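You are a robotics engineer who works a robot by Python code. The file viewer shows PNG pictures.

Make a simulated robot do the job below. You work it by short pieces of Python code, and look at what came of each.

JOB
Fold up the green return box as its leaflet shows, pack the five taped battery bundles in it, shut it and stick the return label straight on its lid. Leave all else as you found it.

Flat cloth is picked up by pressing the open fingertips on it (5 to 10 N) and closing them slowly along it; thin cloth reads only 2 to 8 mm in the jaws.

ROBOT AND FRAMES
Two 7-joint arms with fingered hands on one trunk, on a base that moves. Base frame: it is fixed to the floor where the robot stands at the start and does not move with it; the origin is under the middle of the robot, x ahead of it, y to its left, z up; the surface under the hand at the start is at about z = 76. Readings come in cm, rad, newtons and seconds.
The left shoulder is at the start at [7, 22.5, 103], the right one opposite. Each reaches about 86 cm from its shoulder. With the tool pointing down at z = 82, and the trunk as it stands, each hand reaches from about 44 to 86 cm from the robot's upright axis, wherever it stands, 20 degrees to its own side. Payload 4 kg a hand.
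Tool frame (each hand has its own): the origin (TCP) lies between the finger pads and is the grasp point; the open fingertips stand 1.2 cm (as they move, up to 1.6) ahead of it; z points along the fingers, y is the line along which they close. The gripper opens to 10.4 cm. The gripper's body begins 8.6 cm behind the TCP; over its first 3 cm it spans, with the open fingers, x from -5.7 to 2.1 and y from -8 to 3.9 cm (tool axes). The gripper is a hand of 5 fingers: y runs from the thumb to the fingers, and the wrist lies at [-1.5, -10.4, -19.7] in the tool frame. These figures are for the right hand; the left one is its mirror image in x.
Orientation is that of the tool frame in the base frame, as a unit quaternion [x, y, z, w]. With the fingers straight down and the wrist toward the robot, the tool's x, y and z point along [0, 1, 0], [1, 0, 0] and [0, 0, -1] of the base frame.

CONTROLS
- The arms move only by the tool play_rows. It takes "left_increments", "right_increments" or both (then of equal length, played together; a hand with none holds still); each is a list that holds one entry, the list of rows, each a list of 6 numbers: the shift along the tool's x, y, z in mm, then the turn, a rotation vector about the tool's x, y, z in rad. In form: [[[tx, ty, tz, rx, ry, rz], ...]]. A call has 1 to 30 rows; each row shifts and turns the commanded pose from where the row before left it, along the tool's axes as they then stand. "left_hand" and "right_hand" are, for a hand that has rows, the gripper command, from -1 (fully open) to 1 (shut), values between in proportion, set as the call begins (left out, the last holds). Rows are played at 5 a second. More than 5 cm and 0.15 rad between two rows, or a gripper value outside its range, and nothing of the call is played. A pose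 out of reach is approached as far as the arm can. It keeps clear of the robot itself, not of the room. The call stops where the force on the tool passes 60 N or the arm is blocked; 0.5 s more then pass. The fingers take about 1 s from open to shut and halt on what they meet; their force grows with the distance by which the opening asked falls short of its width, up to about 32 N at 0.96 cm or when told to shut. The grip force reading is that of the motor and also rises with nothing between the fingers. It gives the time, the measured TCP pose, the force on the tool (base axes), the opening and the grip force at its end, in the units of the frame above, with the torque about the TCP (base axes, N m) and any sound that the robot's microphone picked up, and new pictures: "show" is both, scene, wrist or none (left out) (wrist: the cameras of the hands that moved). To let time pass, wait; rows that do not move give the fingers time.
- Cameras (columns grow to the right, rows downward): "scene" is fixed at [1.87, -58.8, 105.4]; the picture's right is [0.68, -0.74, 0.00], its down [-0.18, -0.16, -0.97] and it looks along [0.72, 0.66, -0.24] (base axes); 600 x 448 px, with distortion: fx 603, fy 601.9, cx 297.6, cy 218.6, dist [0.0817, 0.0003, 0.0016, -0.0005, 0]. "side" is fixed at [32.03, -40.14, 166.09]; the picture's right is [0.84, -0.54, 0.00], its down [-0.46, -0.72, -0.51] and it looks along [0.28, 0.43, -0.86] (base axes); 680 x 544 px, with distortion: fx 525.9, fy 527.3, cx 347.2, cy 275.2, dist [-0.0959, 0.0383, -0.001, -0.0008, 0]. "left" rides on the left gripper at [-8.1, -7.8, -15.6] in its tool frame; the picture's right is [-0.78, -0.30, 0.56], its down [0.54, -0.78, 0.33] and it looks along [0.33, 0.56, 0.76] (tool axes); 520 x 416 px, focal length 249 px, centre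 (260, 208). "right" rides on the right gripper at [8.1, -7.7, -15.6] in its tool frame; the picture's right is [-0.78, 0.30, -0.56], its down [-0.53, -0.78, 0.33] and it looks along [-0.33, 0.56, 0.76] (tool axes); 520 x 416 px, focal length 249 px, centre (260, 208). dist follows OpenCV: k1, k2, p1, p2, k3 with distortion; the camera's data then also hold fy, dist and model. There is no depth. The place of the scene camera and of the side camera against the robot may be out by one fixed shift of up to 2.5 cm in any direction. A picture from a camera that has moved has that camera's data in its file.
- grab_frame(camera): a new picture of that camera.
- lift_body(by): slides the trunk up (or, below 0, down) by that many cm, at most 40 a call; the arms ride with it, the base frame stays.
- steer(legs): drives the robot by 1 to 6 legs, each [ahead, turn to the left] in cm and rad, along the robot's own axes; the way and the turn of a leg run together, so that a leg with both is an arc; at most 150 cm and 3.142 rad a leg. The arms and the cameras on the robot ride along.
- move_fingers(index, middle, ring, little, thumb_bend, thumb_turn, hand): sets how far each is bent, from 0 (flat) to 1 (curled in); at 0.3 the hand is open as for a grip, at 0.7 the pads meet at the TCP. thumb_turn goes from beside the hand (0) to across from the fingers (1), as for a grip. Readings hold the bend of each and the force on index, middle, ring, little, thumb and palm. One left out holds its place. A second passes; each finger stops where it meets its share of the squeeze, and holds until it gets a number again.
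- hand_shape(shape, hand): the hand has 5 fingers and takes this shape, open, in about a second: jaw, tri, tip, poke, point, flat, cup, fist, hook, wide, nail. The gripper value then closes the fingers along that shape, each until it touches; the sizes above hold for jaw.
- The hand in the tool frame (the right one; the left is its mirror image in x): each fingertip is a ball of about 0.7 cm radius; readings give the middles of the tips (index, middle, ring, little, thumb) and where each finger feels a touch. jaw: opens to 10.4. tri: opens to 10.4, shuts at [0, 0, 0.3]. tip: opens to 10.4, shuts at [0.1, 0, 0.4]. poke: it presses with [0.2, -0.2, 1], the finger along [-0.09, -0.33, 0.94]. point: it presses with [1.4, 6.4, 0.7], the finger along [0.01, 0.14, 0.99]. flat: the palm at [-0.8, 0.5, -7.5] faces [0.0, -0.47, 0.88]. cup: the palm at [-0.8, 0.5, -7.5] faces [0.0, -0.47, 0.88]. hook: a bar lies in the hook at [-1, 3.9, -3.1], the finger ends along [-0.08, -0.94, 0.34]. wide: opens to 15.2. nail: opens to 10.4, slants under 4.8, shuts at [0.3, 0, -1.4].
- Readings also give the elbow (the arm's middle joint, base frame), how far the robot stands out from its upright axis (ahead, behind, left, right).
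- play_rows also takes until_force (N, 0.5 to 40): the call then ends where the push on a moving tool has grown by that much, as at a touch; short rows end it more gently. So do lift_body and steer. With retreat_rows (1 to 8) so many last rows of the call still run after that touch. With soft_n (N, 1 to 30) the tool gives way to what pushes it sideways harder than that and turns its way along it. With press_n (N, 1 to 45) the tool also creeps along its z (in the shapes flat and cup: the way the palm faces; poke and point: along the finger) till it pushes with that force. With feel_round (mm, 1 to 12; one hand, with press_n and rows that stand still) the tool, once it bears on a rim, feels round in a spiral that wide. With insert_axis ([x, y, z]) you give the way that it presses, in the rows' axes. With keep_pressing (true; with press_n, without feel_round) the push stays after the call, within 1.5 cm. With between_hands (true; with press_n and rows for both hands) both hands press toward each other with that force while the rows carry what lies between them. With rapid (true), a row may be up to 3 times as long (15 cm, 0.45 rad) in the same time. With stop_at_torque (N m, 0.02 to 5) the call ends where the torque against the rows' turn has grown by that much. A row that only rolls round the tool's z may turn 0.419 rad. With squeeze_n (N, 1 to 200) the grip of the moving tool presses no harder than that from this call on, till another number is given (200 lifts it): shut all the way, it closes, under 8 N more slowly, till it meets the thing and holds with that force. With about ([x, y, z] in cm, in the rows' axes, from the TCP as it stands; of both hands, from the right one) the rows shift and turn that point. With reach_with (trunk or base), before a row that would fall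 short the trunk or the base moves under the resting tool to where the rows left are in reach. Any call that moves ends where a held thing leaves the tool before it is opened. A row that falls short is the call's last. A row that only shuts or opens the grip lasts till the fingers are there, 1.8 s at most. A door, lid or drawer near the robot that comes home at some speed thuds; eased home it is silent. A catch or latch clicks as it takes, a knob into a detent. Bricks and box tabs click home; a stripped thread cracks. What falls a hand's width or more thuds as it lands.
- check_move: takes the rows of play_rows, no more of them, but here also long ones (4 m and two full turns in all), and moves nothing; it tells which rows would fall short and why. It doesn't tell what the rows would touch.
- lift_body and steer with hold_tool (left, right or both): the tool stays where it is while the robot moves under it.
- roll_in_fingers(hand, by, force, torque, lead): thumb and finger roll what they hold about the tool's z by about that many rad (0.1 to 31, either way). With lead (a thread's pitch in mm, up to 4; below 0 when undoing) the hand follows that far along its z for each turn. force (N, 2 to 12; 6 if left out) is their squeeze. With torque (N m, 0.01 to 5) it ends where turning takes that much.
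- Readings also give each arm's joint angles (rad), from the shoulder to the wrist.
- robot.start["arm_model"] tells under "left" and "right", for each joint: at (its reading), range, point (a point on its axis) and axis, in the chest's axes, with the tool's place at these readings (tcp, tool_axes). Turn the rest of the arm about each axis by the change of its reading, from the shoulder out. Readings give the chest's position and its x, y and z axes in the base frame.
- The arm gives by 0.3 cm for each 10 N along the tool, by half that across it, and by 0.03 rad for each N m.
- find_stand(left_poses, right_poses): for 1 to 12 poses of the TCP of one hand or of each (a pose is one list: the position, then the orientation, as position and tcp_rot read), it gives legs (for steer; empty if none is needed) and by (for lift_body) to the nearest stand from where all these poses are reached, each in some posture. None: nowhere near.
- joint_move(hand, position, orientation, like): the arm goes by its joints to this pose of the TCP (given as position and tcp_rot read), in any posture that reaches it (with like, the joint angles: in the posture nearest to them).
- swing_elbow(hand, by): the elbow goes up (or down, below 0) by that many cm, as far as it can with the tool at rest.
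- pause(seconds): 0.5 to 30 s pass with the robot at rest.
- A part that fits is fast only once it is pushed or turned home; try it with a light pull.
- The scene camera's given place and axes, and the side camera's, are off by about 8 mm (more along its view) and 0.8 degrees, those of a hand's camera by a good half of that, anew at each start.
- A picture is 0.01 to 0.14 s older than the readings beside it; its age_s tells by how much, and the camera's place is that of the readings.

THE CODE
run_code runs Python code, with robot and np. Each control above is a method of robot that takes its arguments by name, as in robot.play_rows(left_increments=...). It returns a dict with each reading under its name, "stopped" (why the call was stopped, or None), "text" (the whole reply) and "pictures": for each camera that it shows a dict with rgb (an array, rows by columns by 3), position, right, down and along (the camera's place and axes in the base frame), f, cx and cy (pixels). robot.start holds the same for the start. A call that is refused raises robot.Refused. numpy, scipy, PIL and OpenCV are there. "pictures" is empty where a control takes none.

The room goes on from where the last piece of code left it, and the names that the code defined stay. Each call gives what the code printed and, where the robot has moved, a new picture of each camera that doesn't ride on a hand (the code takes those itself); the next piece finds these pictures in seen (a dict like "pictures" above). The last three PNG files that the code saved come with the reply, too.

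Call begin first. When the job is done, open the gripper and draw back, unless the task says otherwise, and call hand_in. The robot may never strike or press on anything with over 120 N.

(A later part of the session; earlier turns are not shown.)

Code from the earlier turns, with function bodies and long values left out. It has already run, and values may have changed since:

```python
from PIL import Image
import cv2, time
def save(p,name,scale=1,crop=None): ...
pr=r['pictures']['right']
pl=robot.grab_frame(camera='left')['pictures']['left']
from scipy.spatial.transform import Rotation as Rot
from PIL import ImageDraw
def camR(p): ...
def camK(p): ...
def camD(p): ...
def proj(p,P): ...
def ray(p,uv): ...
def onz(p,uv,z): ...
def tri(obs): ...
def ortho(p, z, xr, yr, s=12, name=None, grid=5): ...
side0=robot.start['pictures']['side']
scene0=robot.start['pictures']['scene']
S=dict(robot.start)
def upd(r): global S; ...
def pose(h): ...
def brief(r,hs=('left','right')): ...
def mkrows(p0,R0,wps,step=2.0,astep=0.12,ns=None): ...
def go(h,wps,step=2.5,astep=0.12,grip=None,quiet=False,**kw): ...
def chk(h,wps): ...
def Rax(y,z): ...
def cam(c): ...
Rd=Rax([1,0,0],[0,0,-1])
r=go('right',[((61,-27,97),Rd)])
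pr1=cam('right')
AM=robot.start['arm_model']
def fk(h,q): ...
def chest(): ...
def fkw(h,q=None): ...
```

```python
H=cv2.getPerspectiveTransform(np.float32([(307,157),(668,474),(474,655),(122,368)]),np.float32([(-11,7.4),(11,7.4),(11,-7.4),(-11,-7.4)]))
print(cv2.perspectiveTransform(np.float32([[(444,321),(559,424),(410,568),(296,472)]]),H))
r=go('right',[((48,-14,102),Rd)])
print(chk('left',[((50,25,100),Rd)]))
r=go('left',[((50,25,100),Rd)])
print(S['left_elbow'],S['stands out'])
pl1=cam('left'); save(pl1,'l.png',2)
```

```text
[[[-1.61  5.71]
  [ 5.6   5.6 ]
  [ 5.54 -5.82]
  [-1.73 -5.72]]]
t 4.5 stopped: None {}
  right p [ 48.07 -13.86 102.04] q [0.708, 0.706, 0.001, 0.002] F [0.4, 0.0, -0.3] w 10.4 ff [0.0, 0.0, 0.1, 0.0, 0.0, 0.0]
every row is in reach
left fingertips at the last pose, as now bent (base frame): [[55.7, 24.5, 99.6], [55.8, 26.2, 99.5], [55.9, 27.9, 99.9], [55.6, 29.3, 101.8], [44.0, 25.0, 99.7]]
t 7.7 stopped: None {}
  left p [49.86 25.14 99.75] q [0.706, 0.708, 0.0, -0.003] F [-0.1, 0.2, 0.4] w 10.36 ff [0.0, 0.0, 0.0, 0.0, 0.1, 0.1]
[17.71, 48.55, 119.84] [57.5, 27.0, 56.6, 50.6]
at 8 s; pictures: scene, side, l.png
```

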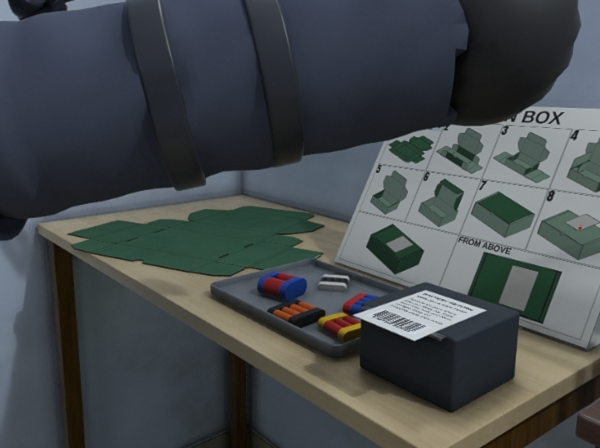

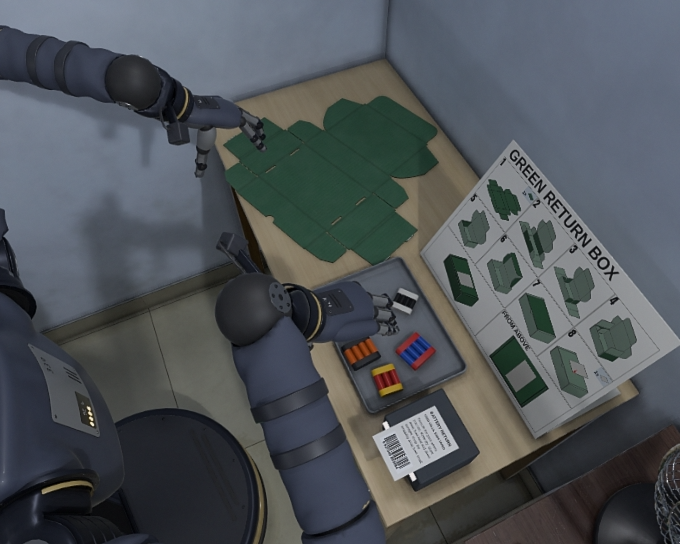

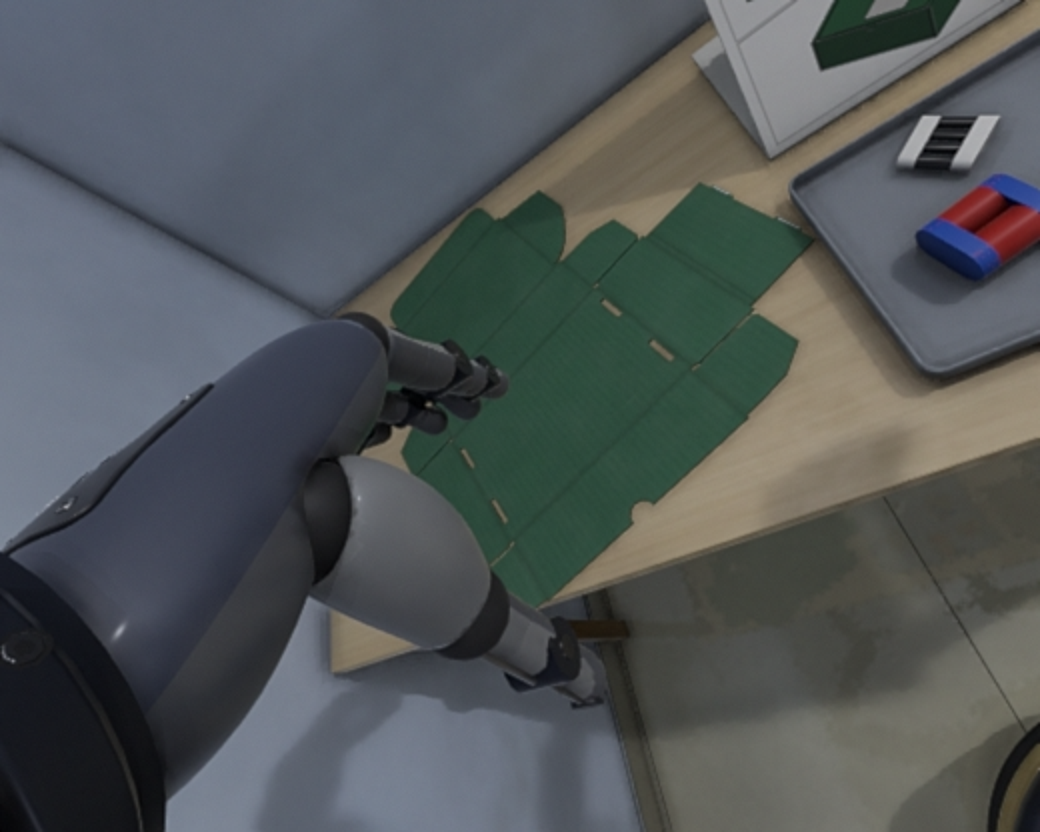

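```python
r=go('right',[((60,3,93),Rd)])
ims=[]
for sh,g in [('nail',-1),('nail',0.3),('nail',0.7),('nail',1),('poke',None),('point',None),('flat',None),('hook',None)]:
    if S['right_shape']!=sh: r=upd(robot.hand_shape(shape=sh,hand='right'))
    if g is not None: r=upd(robot.play_rows(right_increments=[[[0]*6]*3],right_hand=g))
    print(sh,g,r['right_grip_width'],r['right_bend'],r['right_fingertips'])
    a=cam('left')['rgb'][0:208,260:520]; b=cam('right')['rgb'][130:400,180:440]
    ims.append(np.vstack([a,b]))
save(np.hstack(ims[:4]),'a.png',1.6); save(np.hstack(ims[4:]),'b.png',1.6)
```

```text
t 10.2 stopped: None {}
  right p [60.    3.09 92.99] q [0.707, 0.708, 0.0, 0.001] F [0.6, 0.2, -0.9] w 10.4 ff [0.0, 0.0, 0.0, 0.0, 0.0, 0.1]
nail -1 9.76 [0.31, 0.93, 0.95, 0.96, 0.3, 0.97] [[0.05, 5.77, 0.21], [-0.9, -0.47, -4.69], [-2.41, -0.75, -5.54], [-3.62, -0.81, -6.14], [-0.01, -5.97, 0.22]]
nail 0.3 3.59 [0.67, 0.93, 0.95, 0.96, 0.47, 1.0] [[0.2, 2.46, -1.37], [-0.9, -0.47, -4.69], [-2.41, -0.75, -5.54], [-3.55, -0.82, -6.23], [0.04, -2.6, -1.51]]
nail 0.7 1.51 [0.73, 0.93, 0.95, 0.96, 0.5, 1.0] [[0.26, 1.48, -1.43], [-0.9, -0.47, -4.69], [-2.41, -0.75, -5.54], [-3.58, -0.86, -6.16], [0.2, -1.44, -1.51]]
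nail 1 0.0 [0.77, 0.96, 0.98, 0.99, 0.52, 1.0] [[0.35, 0.32, -1.38], [-0.86, -0.43, -5.1], [-2.49, -0.74, -5.9], [-3.6, -0.74, -6.57], [0.26, -0.64, -1.52]]
poke None 0.0 [0.67, 0.9, 0.92, 0.93, 1.0, 0.91] [[0.06, 0.52, 0.38], [-1.01, -0.27, -4.17], [-2.53, -0.72, -5.04], [-3.76, -0.89, -5.7], [1.26, 0.18, -3.74]]
point None 0.0 [0.28, 0.97, 0.96, 0.95, 1.0, 0.62] [[1.35, 6.02, 0.24], [-1.06, -0.82, -5.15], [-2.47, -1.07, -5.61], [-3.86, -1.14, -6.03], [1.82, 3.17, -2.68]]
flat None 0.0 [0.02, 0.06, 0.08, 0.14, 0.34, 0.22] [[1.08, 9.27, -1.95], [-1.1, 9.86, -1.12], [-3.18, 8.91, -1.56], [-5.56, 6.85, -2.82], [4.23, 5.6, -4.64]]
hook None 4.01 [0.55, 0.5, 0.52, 0.61, 0.76, 0.15] [[0.79, 3.62, -1.42], [-0.95, 3.88, -0.93], [-2.93, 3.61, -1.39], [-4.78, 2.51, -2.88], [4.71, 5.2, -4.34]]
at 26 s; pictures: scene, side, a.png, b.png
```

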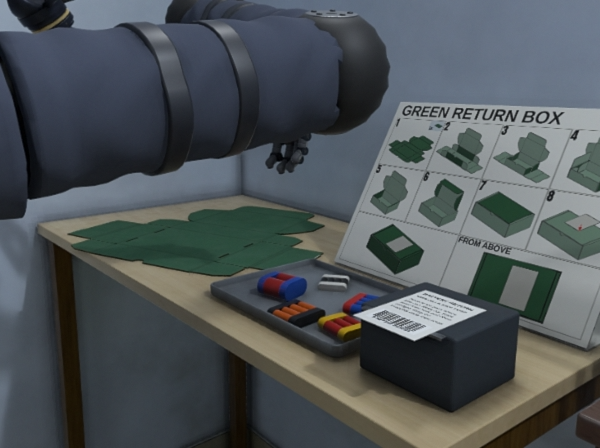

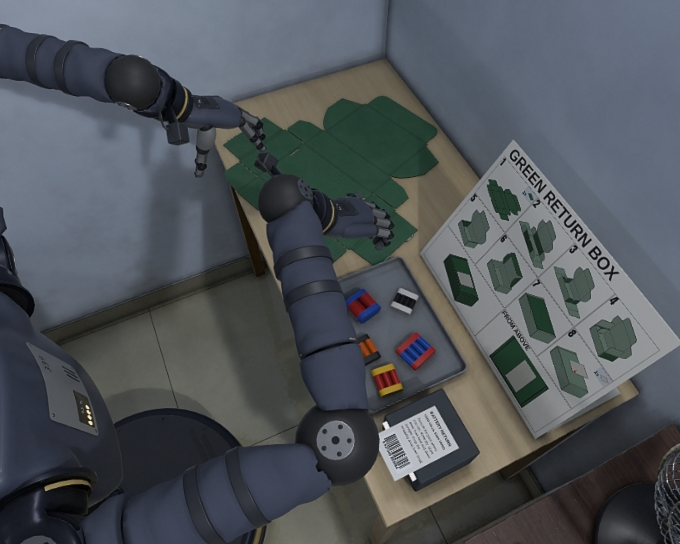

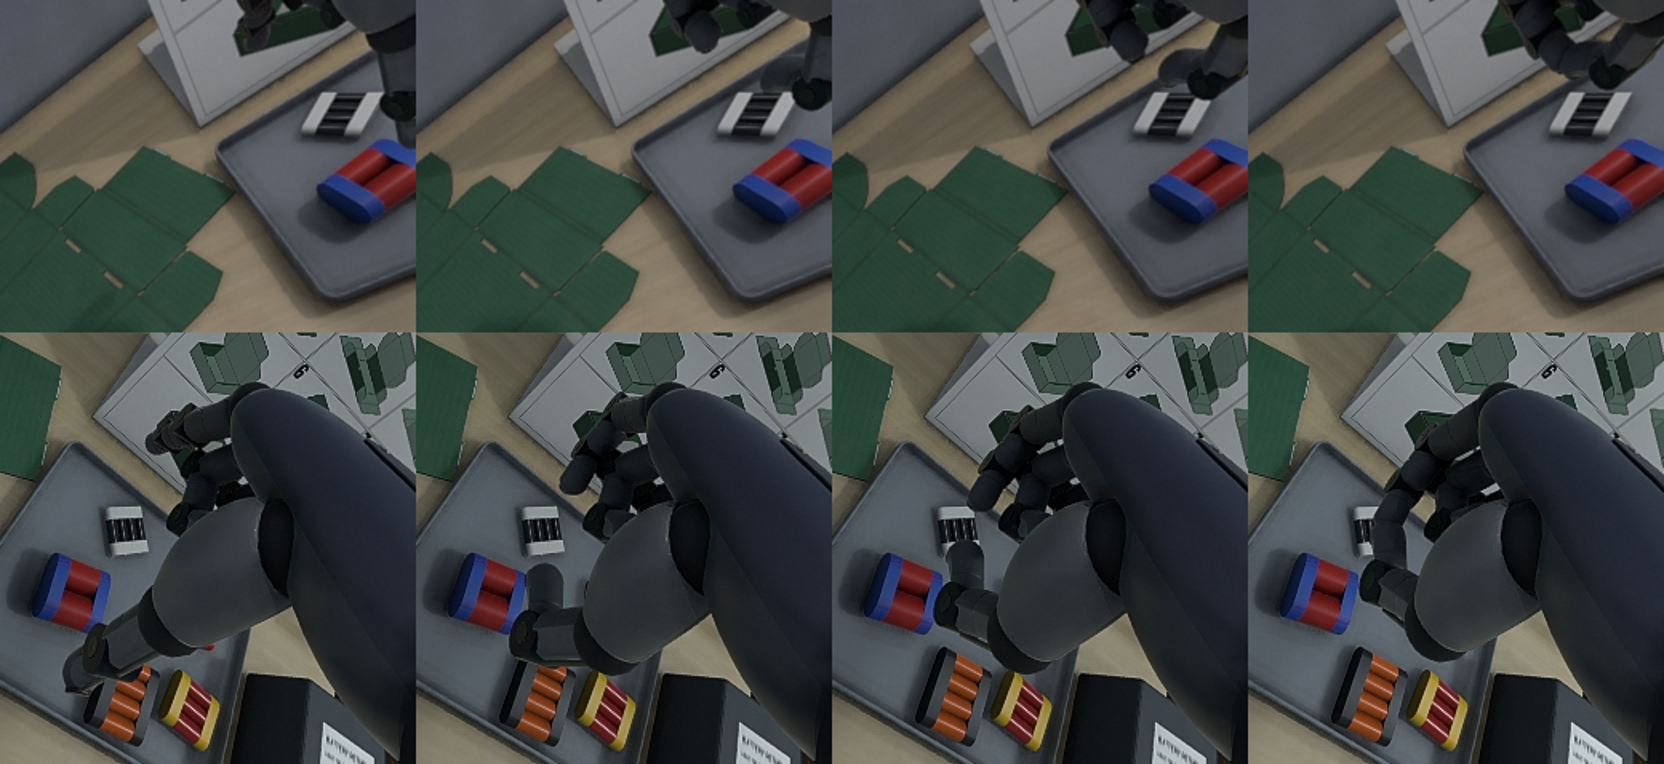

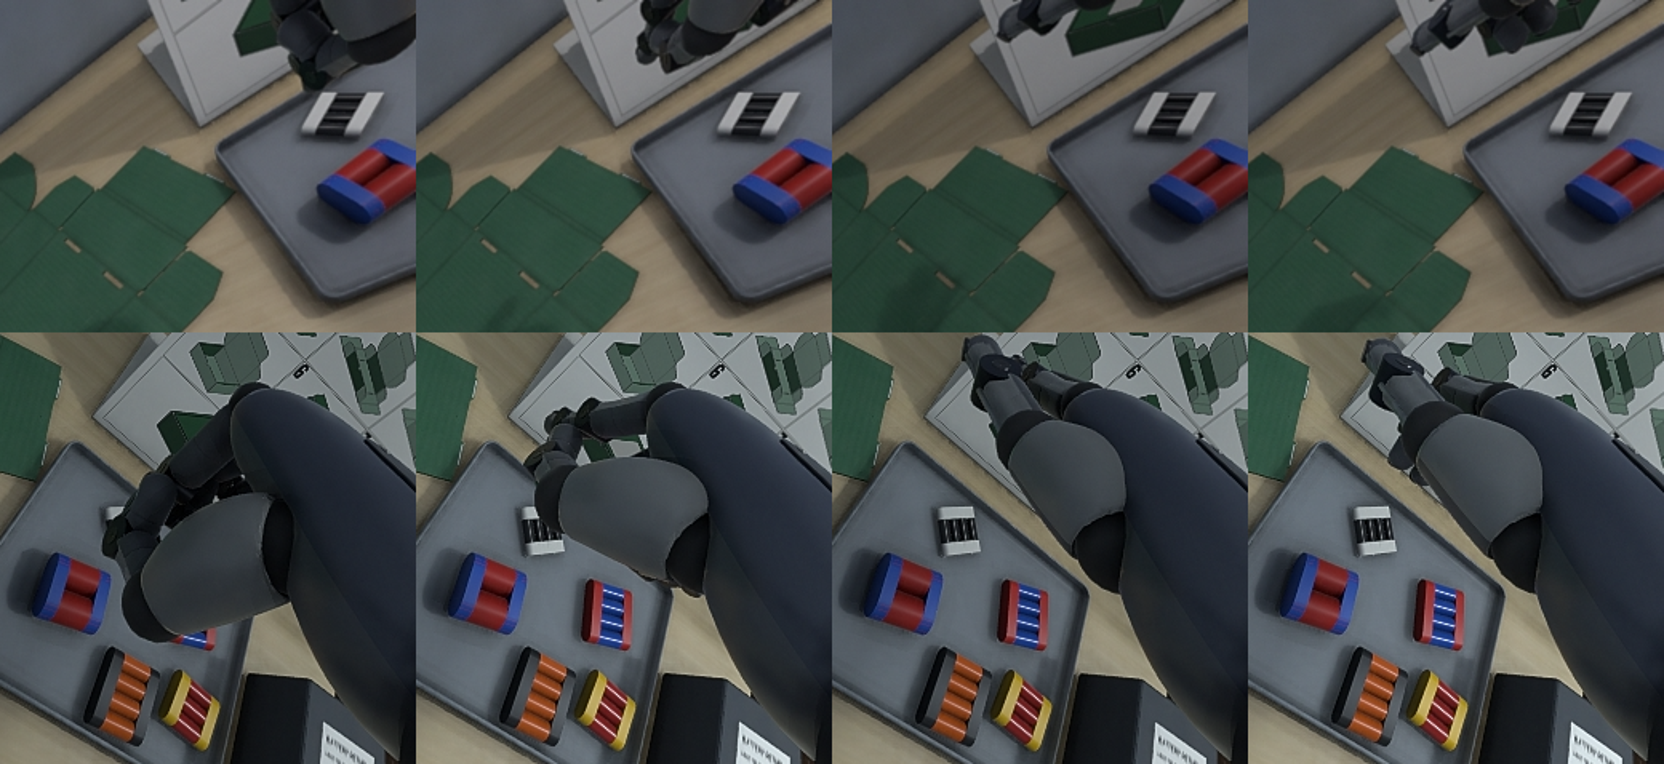

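```python
r=upd(robot.hand_shape(shape='nail',hand='right'))
r=go('right',[((48,-16,100),Rd)])
Rl=Rot.from_euler('z',-0.5)*Rd
print(chk('left',[((48,14,98),Rl)]))
r=go('left',[((48,14,98),Rl)])
r=upd(robot.lift_body(by=8))
print(S['left_elbow'],S['right_elbow'],S['stands out'],S['chest position'])
def wallgap(P):  # distance to left wall
    P=np.atleast_2d(P); return ((67.3-0.12*(P[:,0]-56.5))-P[:,1])*0.993
e=np.array(S['left_elbow'])
for x,y,th in [(0,0,0.675),(10,8,0.675),(10,8,0.26)]:
    print(wallgap(Rot.from_euler('z',th).apply(e)+[x,y,0]))
```

```text
t 29.3 stopped: None {}
  right p [ 47.97 -16.02  99.99] q [0.708, 0.706, -0.001, -0.002] F [0.1, 0.0, 0.5] w 9.9 ff [0.0, 0.1, 0.0, 0.0, 0.1, 0.0]
every row is in reach
left fingertips at the last pose, as now bent (base frame): [[52.8, 10.8, 97.9], [53.7, 12.2, 97.8], [54.6, 13.6, 98.2], [55.0, 15.1, 100.1], [42.8, 16.9, 98.0]]
t 30.8 stopped: None {}
  left p [47.97 13.91 98.16] q [0.858, 0.514, 0.0, 0.001] F [0.5, 0.0, -0.6] w 10.36 ff [0.0, 0.0, 0.1, 0.1, 0.1, 0.1]
[22.27, 45.7, 129.13] [29.8, -45.52, 117.0] [56.1, 27.0, 53.3, 52.8] [0.07, -0.07, 110.84]
[25.65]
[16.51]
[13.72]
at 32 s; pictures: scene, side
```

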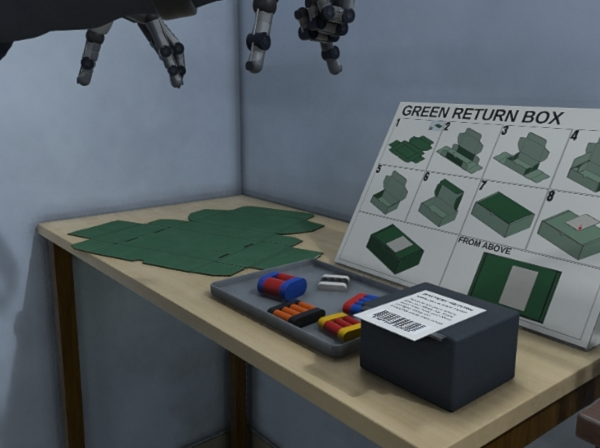

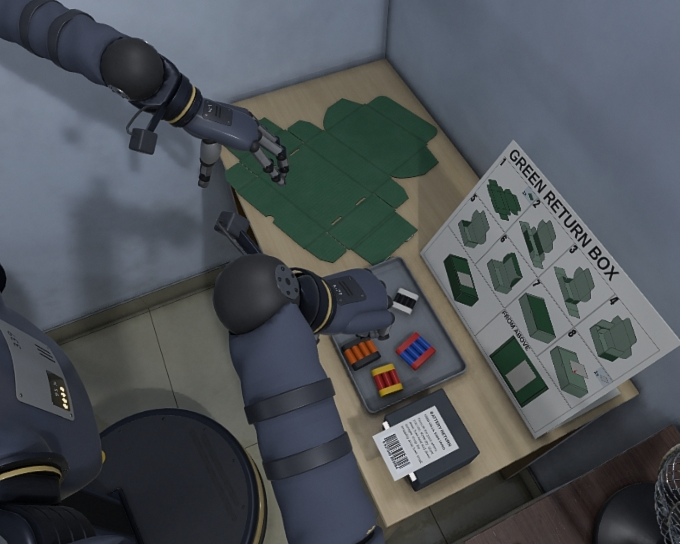

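```python
r=upd(robot.steer(legs=[[0,0.432],[14.3,0],[0,-0.09]]))
brief(r); print(S['robot x, y, heading'],S['left_elbow'],wallgap(S['left_elbow']))
pl2=cam('left'); pr2=cam('right'); save(pl2,'l.png',2); save(pr2,'r.png',2)
```

```text
t 36.0 stopped: None {}
  left p [ 53.7   35.33 106.2 ] q [0.762, 0.648, 0.001, 0.002] F [0.0, 1.1, -0.1] w 10.36 ff [0.1, 0.0, 0.1, 0.0, 0.0, 0.1]
  right p [ 63.88   7.02 107.97] q [0.578, 0.816, -0.001, -0.002] F [0.5, 0.4, 0.2] w 9.9 ff [0.0, 0.1, 0.0, 0.0, 0.1, 0.0]
[13.14, 6.54, 0.34] [18.74, 56.76, 129.06] [14.97]
at 36 s; pictures: scene, side, l.png, r.png
```

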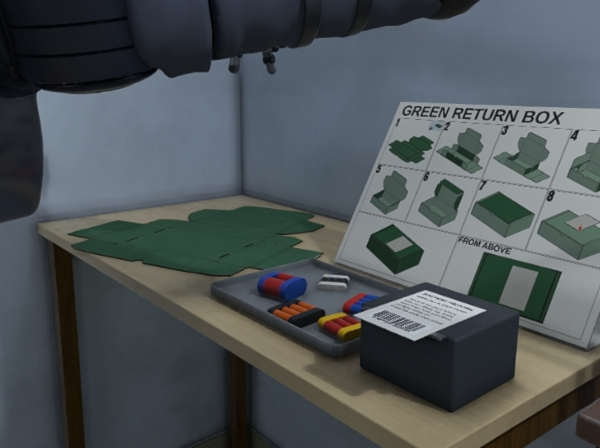

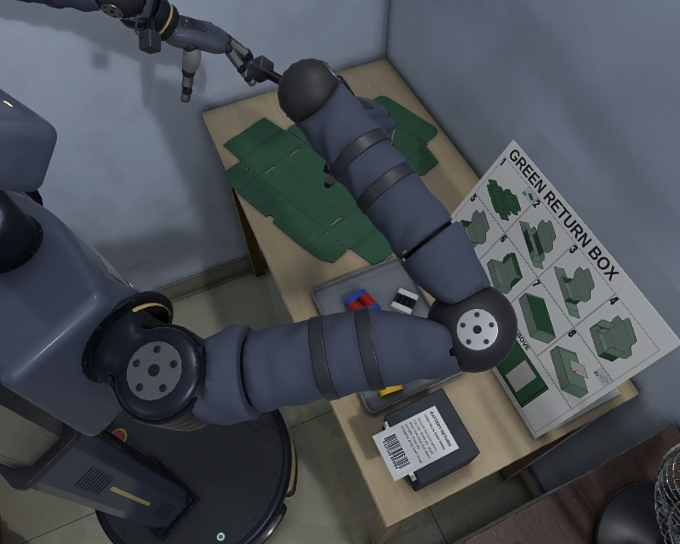

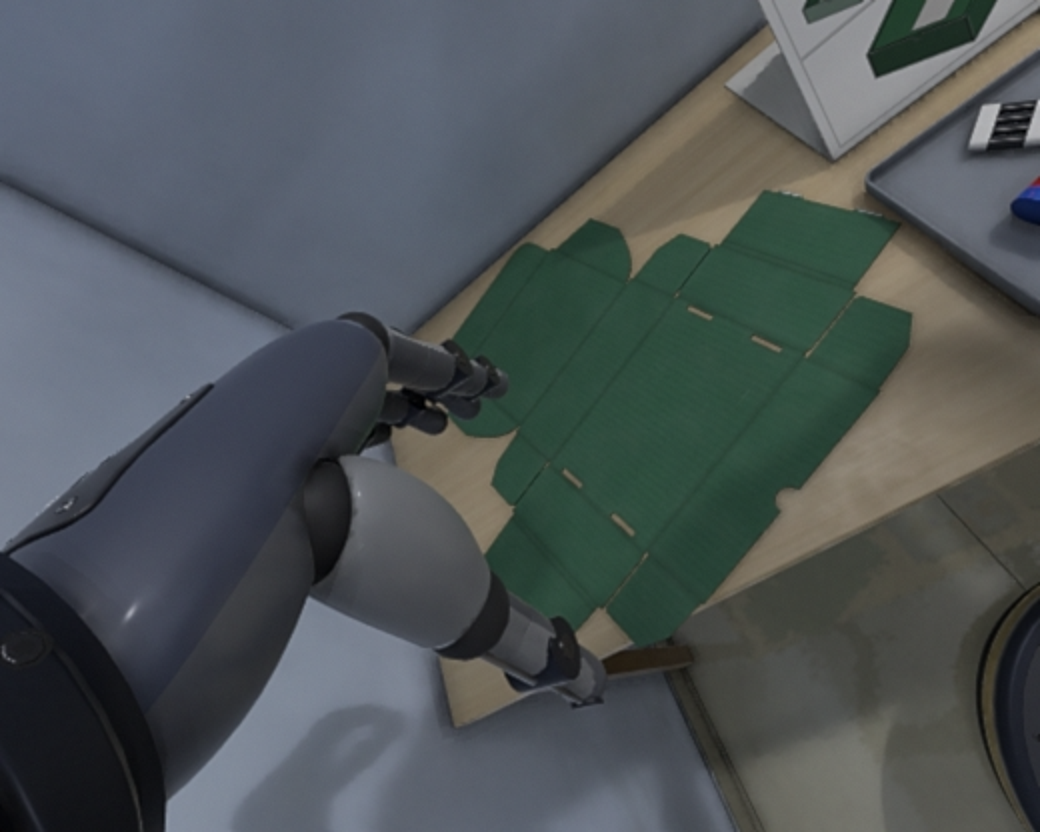

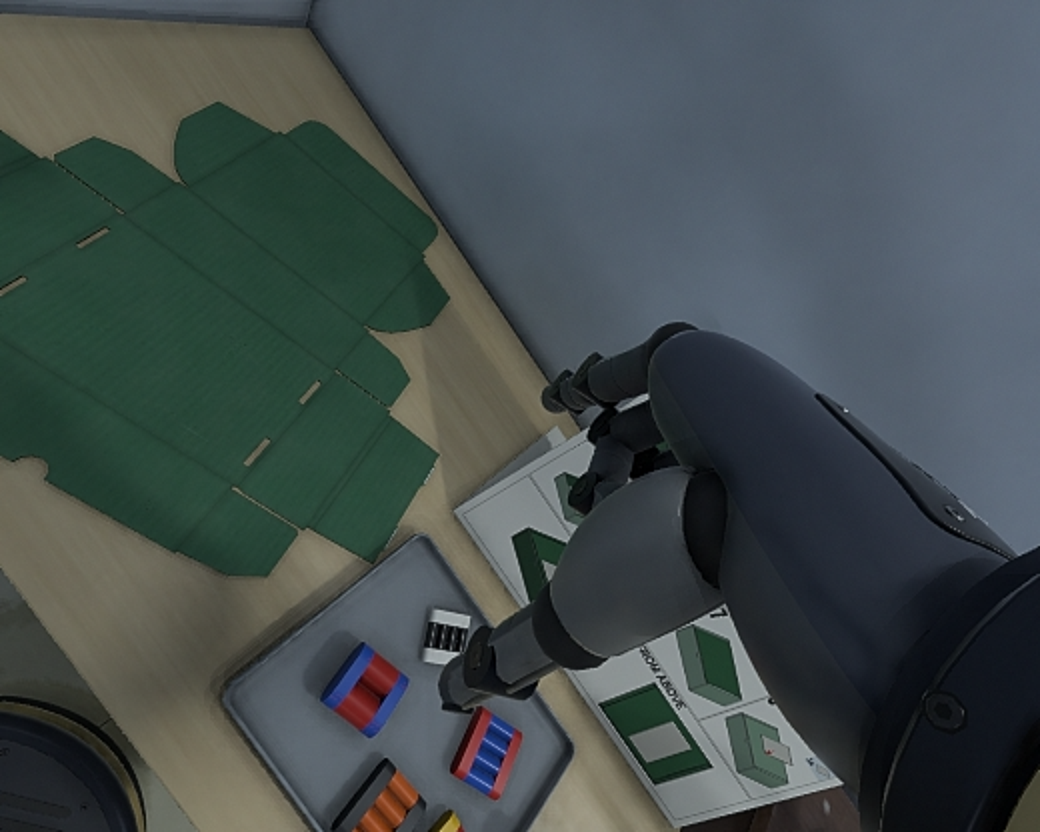

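```python
def Rz(a): return Rot.from_euler('z',a)
CAL=[]
def rec(c):
    p=cam(c); p=dict(p); p['cam']=c; CAL.append(p); return p
for p,c in[(pl,'left'),(pl1,'left'),(pl2,'left'),(pr,'right'),(pr2,'right'),(side0,'side')]:
    q=dict(p);q['cam']=c;CAL.append(q)
rec('scene')
for pos,R in [((62,10,90),Rz(0.34)*Rd),((74,16,92),Rz(0.7)*Rd),((60,12,88),Rz(0.9)*Rd),((60,0,95),Rz(0.5)*Rd)]:
    go('right',[(pos,R)]); robot.pause(seconds=0.5); rec('right')
for pos,R in [((58,42,92),Rz(0.3)*Rd),((72,44,92),Rz(-0.1)*Rd),((58,40,88),Rz(-0.3)*Rd)]:
    go('left',[(pos,R)]); robot.pause(seconds=0.5); rec('left'); print(S['left_elbow'],wallgap(S['left_elbow']))
save(np.vstack([np.hstack([CAL[i]['rgb'] for i in (7,8,9)]),np.hstack([CAL[i]['rgb'] for i in (11,12,13)])]),'a.png')
```

```text
t 38.2 stopped: None {}
  right p [61.8   9.88 89.78] q [0.578, 0.816, 0.0, -0.003] F [0.3, -0.1, -0.3] w 9.9 ff [0.0, 0.1, 0.0, 0.1, 0.0, 0.1]
t 40.4 stopped: None {}
  right p [74.16 16.21 92.45] q [0.421, 0.907, -0.001, 0.002] F [-0.3, -0.5, 0.1] w 9.9 ff [0.0, 0.0, 0.1, 0.1, 0.0, 0.0]
t 42.8 stopped: None {}
  right p [59.95 12.   87.84] q [0.33, 0.944, 0.0, 0.003] F [0.5, 0.2, 0.3] w 9.9 ff [0.0, 0.0, 0.0, 0.0, 0.0, 0.0]
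t 44.9 stopped: None {}
  right p [60.17  0.07 94.92] q [0.509, 0.861, 0.002, -0.004] F [-1.3, -0.1, 0.1] w 9.9 ff [0.0, 0.0, 0.0, 0.0, 0.0, 0.0]
t 47.2 stopped: None {}
  left p [58.03 41.93 91.85] q [0.595, 0.804, 0.002, 0.001] F [-0.5, -0.9, 0.1] w 10.36 ff [0.1, 0.0, 0.0, 0.0, 0.1, 0.0]
[25.04, 56.68, 125.27] [14.29]
t 49.3 stopped: None {}
  left p [70.48 43.99 92.09] q [0.729, 0.685, -0.001, 0.003] F [0.1, 0.9, -0.4] w 10.36 ff [0.0, 0.0, 0.0, 0.1, 0.0, 0.0]
[31.91, 54.21, 121.4] [15.93]
t 51.4 stopped: None {}
  left p [58.06 39.96 88.12] q [0.805, 0.594, 0.002, 0.001] F [-0.2, -0.4, 0.1] w 10.36 ff [0.0, 0.1, 0.0, 0.0, 0.1, 0.0]
[24.74, 58.11, 122.54] [12.91]
at 52 s; pictures: scene, side, a.png
```

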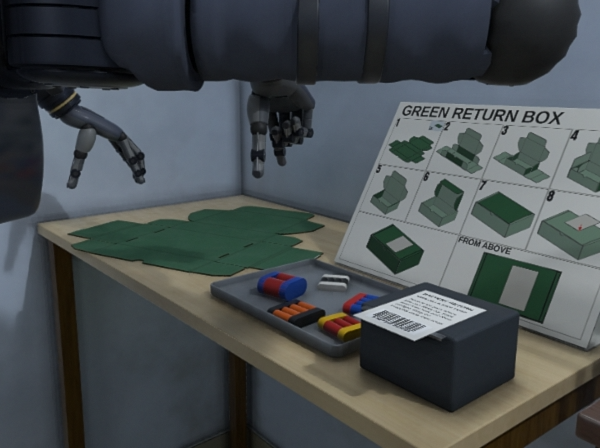

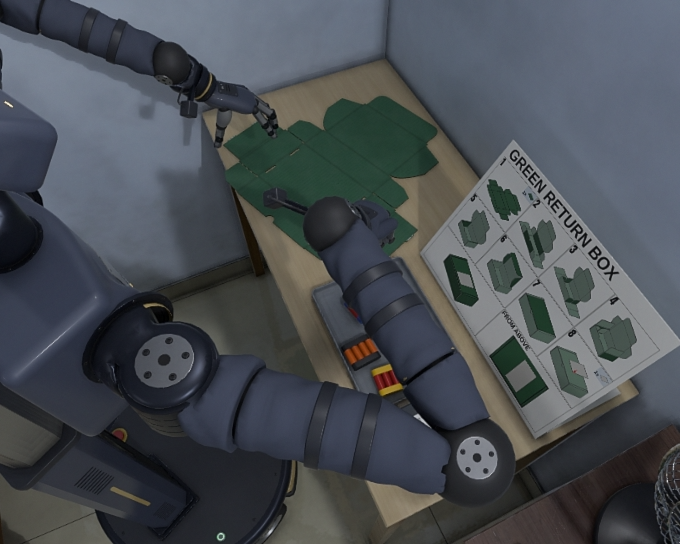

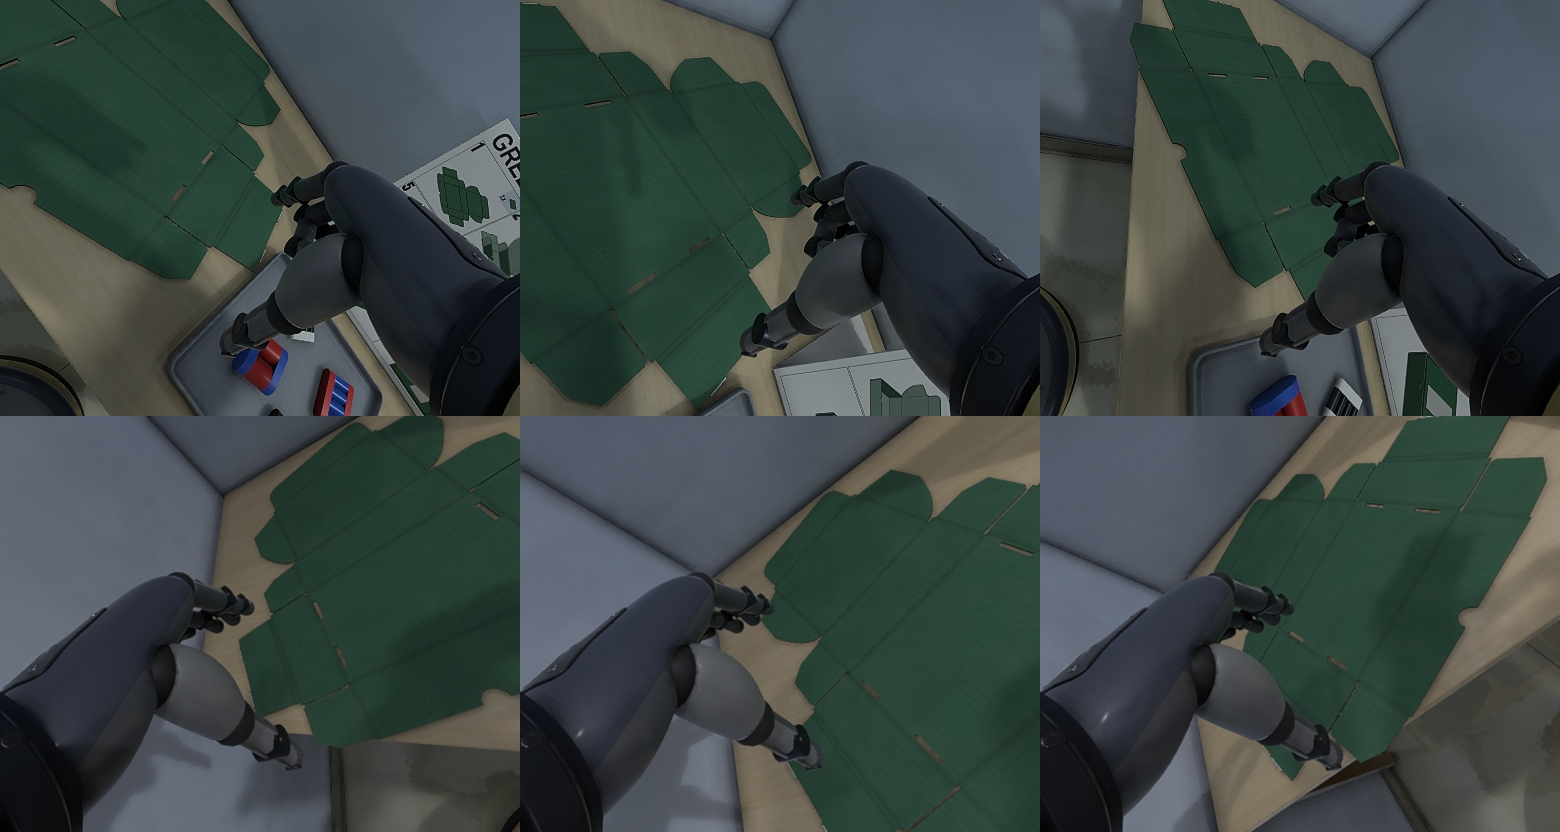

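```python
BOX=dict(o=np.array([69.3,30.0,76.2]),th=0.235)
def B2W(P,B=None):
    B=B or BOX; P=np.asarray(P,float); th=B['th']
    U=np.array([np.sin(th),-np.cos(th),0]);V=np.array([np.cos(th),np.sin(th),0]);W=np.array([0,0,1.])
    return B['o']+P@np.array([U,V,W])
def W2B(P,B=None):
    B=B or BOX; th=B['th']
    U=np.array([np.sin(th),-np.cos(th),0]);V=np.array([np.cos(th),np.sin(th),0]);W=np.array([0,0,1.])
    return (np.asarray(P,float)-B['o'])@np.array([U,V,W]).T
def orthoB(p,w,ur,vr,s=20,name=None,grid=2,gain=1.5):
    us=np.arange(ur[0],ur[1],1/s); vs=np.arange(vr[1],vr[0],-1/s)
    V,U=np.meshgrid(vs,us,indexing='ij')
    uv=proj(p,B2W(np.stack([U,V,np.full_like(U,w)],-1))).astype(np.float32)
    im=cv2.remap(np.asarray(p['rgb'],np.uint8),uv[...,0],uv[...,1],cv2.INTER_CUBIC)
    im=np.clip(im*gain,0,255).astype(np.uint8)
    I=Image.fromarray(im)
    if grid:
        d=ImageDraw.Draw(I)
        for v in range(int(np.ceil(vr[0]/grid))*grid,int(vr[1])+1,grid):
            for u in range(int(np.ceil(ur[0]/grid))*grid,int(ur[1])+1,grid):
                a=(u-ur[0])*s; b=(vr[1]-v)*s
                d.point([a,b],fill=(255,255,0)); d.point([a+1,b],fill=(255,255,0))
            d.text((2,(vr[1]-v)*s-5),str(v),fill=(255,255,0))
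        for u in range(int(np.ceil(ur[0]/grid))*grid,int(ur[1])+1,grid):
            d.text(((u-ur[0])*s-5,2),str(u),fill=(255,255,0))
    if name: I.save(name)
    return I
orthoB(CAL[8],0,(-27,27),(-16,37),22,'o1.png')
orthoB(CAL[12],0,(-27,27),(-16,37),22,'o2.png')
```

```text
at 52 s; pictures: o1.png, o2.png
```

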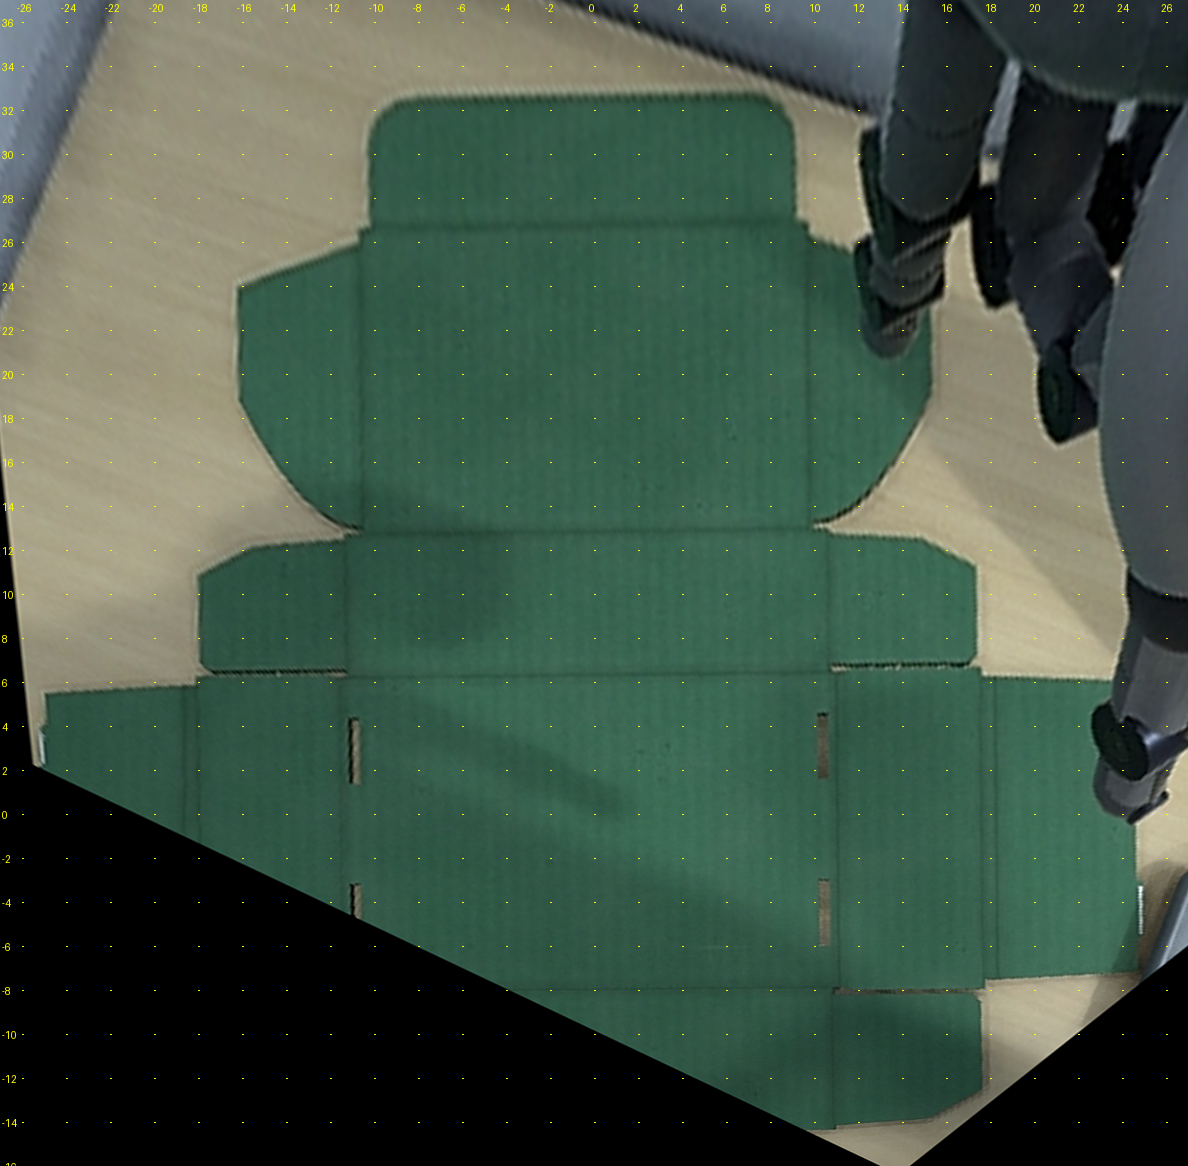

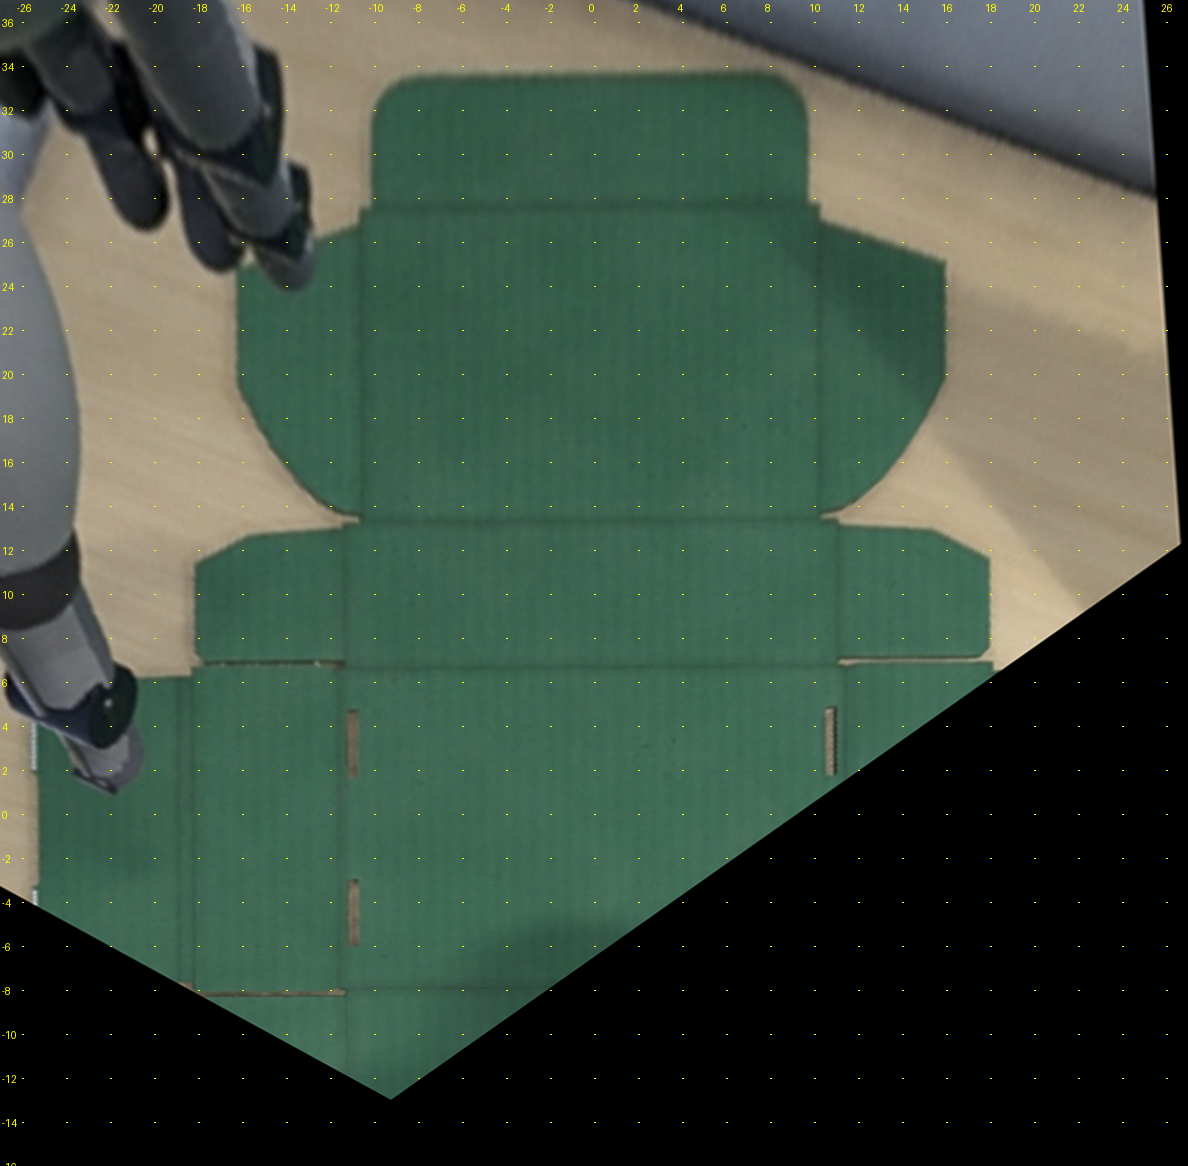

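```python
from scipy.optimize import least_squares
from scipy.ndimage import map_coordinates, gaussian_filter
CORR={c:np.zeros(6) for c in('left','right','side','scene')}
def corr(p,c=None,x=None):
    c=c or p['cam']; x=CORR[c] if x is None else x
    R=camR(p)  # rows
    # orthonormalise
    u,_,vt=np.linalg.svd(R); R=u@vt
    q=dict(p); q['position']=np.array(p['position'])+x[:3]@R
    R2=Rot.from_rotvec(x[3:]).as_matrix().T@R
    q['right'],q['down'],q['along']=R2; q['cam']=c
    return q
def edges(d):
    vf,e,f,dd,t,k,g=d
    E=[]
    for s in(-1,1):
        for u in np.linspace(2,10,7): E.append((s*u,vf,0,-1))
        for v in np.linspace(8.3,11,4): E.append((s*e,-v,s,0));E.append((s*e,v,s,0))
        for v in(-1.8,-1,0,1,1.8,-5.8,5.8): E.append((s*f,v,s,0))
        for v in np.linspace(21,24.3,4): E.append((s*dd,v,s,0))
        for u in np.linspace(0.5,7,6): E.append((s*u,t,0,1))
        for v in np.linspace(28.8,31.5,3): E.append((s*k,v,s,0))
        for u in np.linspace(19.5,24,4):
            E.append((s*u,g-(u-19.5)*0.04,0,1));E.append((s*u,-g+(u-19.5)*0.04,0,-1))
    return np.array(E)
def unpack(x):
    B=dict(o=x[:3],th=x[3]); d=x[4:11]
    C={c:x[11+6*i:17+6*i] for i,c in enumerate(('left','right','side','scene'))}
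    return B,d,C
x=np.r_[68.6,29.9,76.2,0.237, -13.6,17.9,25.0,15.9,33.7,9.8,6.8, np.zeros(24)]
# initial guess for fixed cameras
x[23:26]=camR(side0)@np.array([1.5,1.0,0])
def green(p):
    a=np.asarray(p['rgb'],float); return gaussian_filter((a[...,1]-a[...,0])/(a.sum(-1)/3+10),0.5), a
G=[green(p) for p in CAL]
def measure(x,rng):
    B,d,C=unpack(x); E=edges(d); obs=[]
    for i,p in enumerate(CAL):
        q=corr(p,x=C[p['cam']]); g,a=G[i]; Hh,Ww=g.shape
        ts=np.linspace(-rng,rng,41)
        for j,(u,v,nu,nv) in enumerate(E):
            P=B2W(np.stack([u+nu*ts,v+nv*ts,0*ts],-1),B); uv=proj(q,P)
            if uv.min()<2 or uv[:,0].max()>Ww-3 or uv[:,1].max()>Hh-3: continue
            if ((P-q['position'])@q['along']).min()<3: continue
            Rr=map_coordinates(a[...,0],[uv[:,1],uv[:,0]],order=1);Gg=map_coordinates(a[...,1],[uv[:,1],uv[:,0]],order=1);Bb=map_coordinates(a[...,2],[uv[:,1],uv[:,0]],order=1)
            if not(Gg[0]>Rr[0]*1.35 and Rr[-1]>Bb[-1]*1.08 and Rr[-1]>Rr[0]+25): continue
            th=(Rr[:4].mean()+Rr[-4:].mean())/2
            k=np.argmax(Rr>th)
            if k==0: continue
            fr=(th-Rr[k-1])/(Rr[k]-Rr[k-1]); obs.append((i,j,uv[k-1]+fr*(uv[k]-uv[k-1])))
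    return obs
def resid(x,obs,zfix=None):
    B,d,C=unpack(x); E=edges(d); out=[]
    for i,p in enumerate(CAL):
        o=[(j,uv) for ii,j,uv in obs if ii==i]
        if not o: continue
        q=corr(p,x=C[p['cam']]); js=[j for j,_ in o]; m=np.array([uv for _,uv in o]); e=E[js]
        # silhouette edge: top edge if far side, bottom edge if it faces the camera
        cb=W2B(q['position'],B); face=((cb[0]-e[:,0])*e[:,2]+(cb[1]-e[:,1])*e[:,3])>0
        w=np.where(face,-0.17,0)
        A=proj(q,B2W(np.stack([e[:,0],e[:,1],w],-1),B)); T=proj(q,B2W(np.stack([e[:,0]-e[:,3]*.1,e[:,1]+e[:,2]*.1,w],-1),B))-A
        T/=np.linalg.norm(T,axis=1)[:,None]; out.append((m-A)[:,0]*T[:,1]-(m-A)[:,1]*T[:,0])
    pri=[C['left'][:3]/0.4,C['left'][3:]/0.008,C['right'][:3]/0.4,C['right'][3:]/0.008,C['side'][:3]/2,C['side'][3:]/0.014,C['scene'][:3]/2,C['scene'][3:]/0.014]
    if zfix is not None: pri.append([(x[2]-zfix)/0.01])
    return np.concatenate(out+[np.concatenate(pri)])
for rng in(1.8,1.2,0.8,0.7):
    obs=measure(x,rng); s=least_squares(resid,x,args=(obs,),loss='soft_l1'); x=s.x
    print(len(obs),np.sqrt(np.mean(s.fun**2)),x[:11])
print(unpack(x)[2]); print([sum(1 for o in obs if o[0]==i) for i in range(len(CAL))])
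xcal=x
```

```text
625 0.5827617003528025 [ 68.63  30.28  76.45   0.24 -13.71  17.75  24.83  15.81  33.5    9.78   6.85]
659 0.4487962375216286 [ 68.63  30.28  76.47   0.24 -13.7   17.74  24.8   15.79  33.5    9.73   6.84]
682 0.4427436317312319 [ 68.65  30.29  76.46   0.24 -13.7   17.74  24.81  15.79  33.49   9.73   6.84]
683 0.4394351103568179 [ 68.65  30.3   76.47   0.24 -13.7   17.74  24.81  15.79  33.48   9.73   6.84]
{'left': array([ 0.18, -0.19,  0.17, -0.01, -0.  ,  0.01]), 'right': array([ 0.1 , -0.23, -0.02, -0.  , -0.  ,  0.01]), 'side': array([ 0.34, -0.98, -0.46,  0.  ,  0.  , -0.  ]), 'scene': array([-0.04, -0.16, -0.01,  0.  , -0.  ,  0.  ])}
[46, 59, 70, 24, 60, 82, 2, 46, 50, 54, 48, 49, 41, 52]
at 52 s; pictures: none, as the robot has not moved
```

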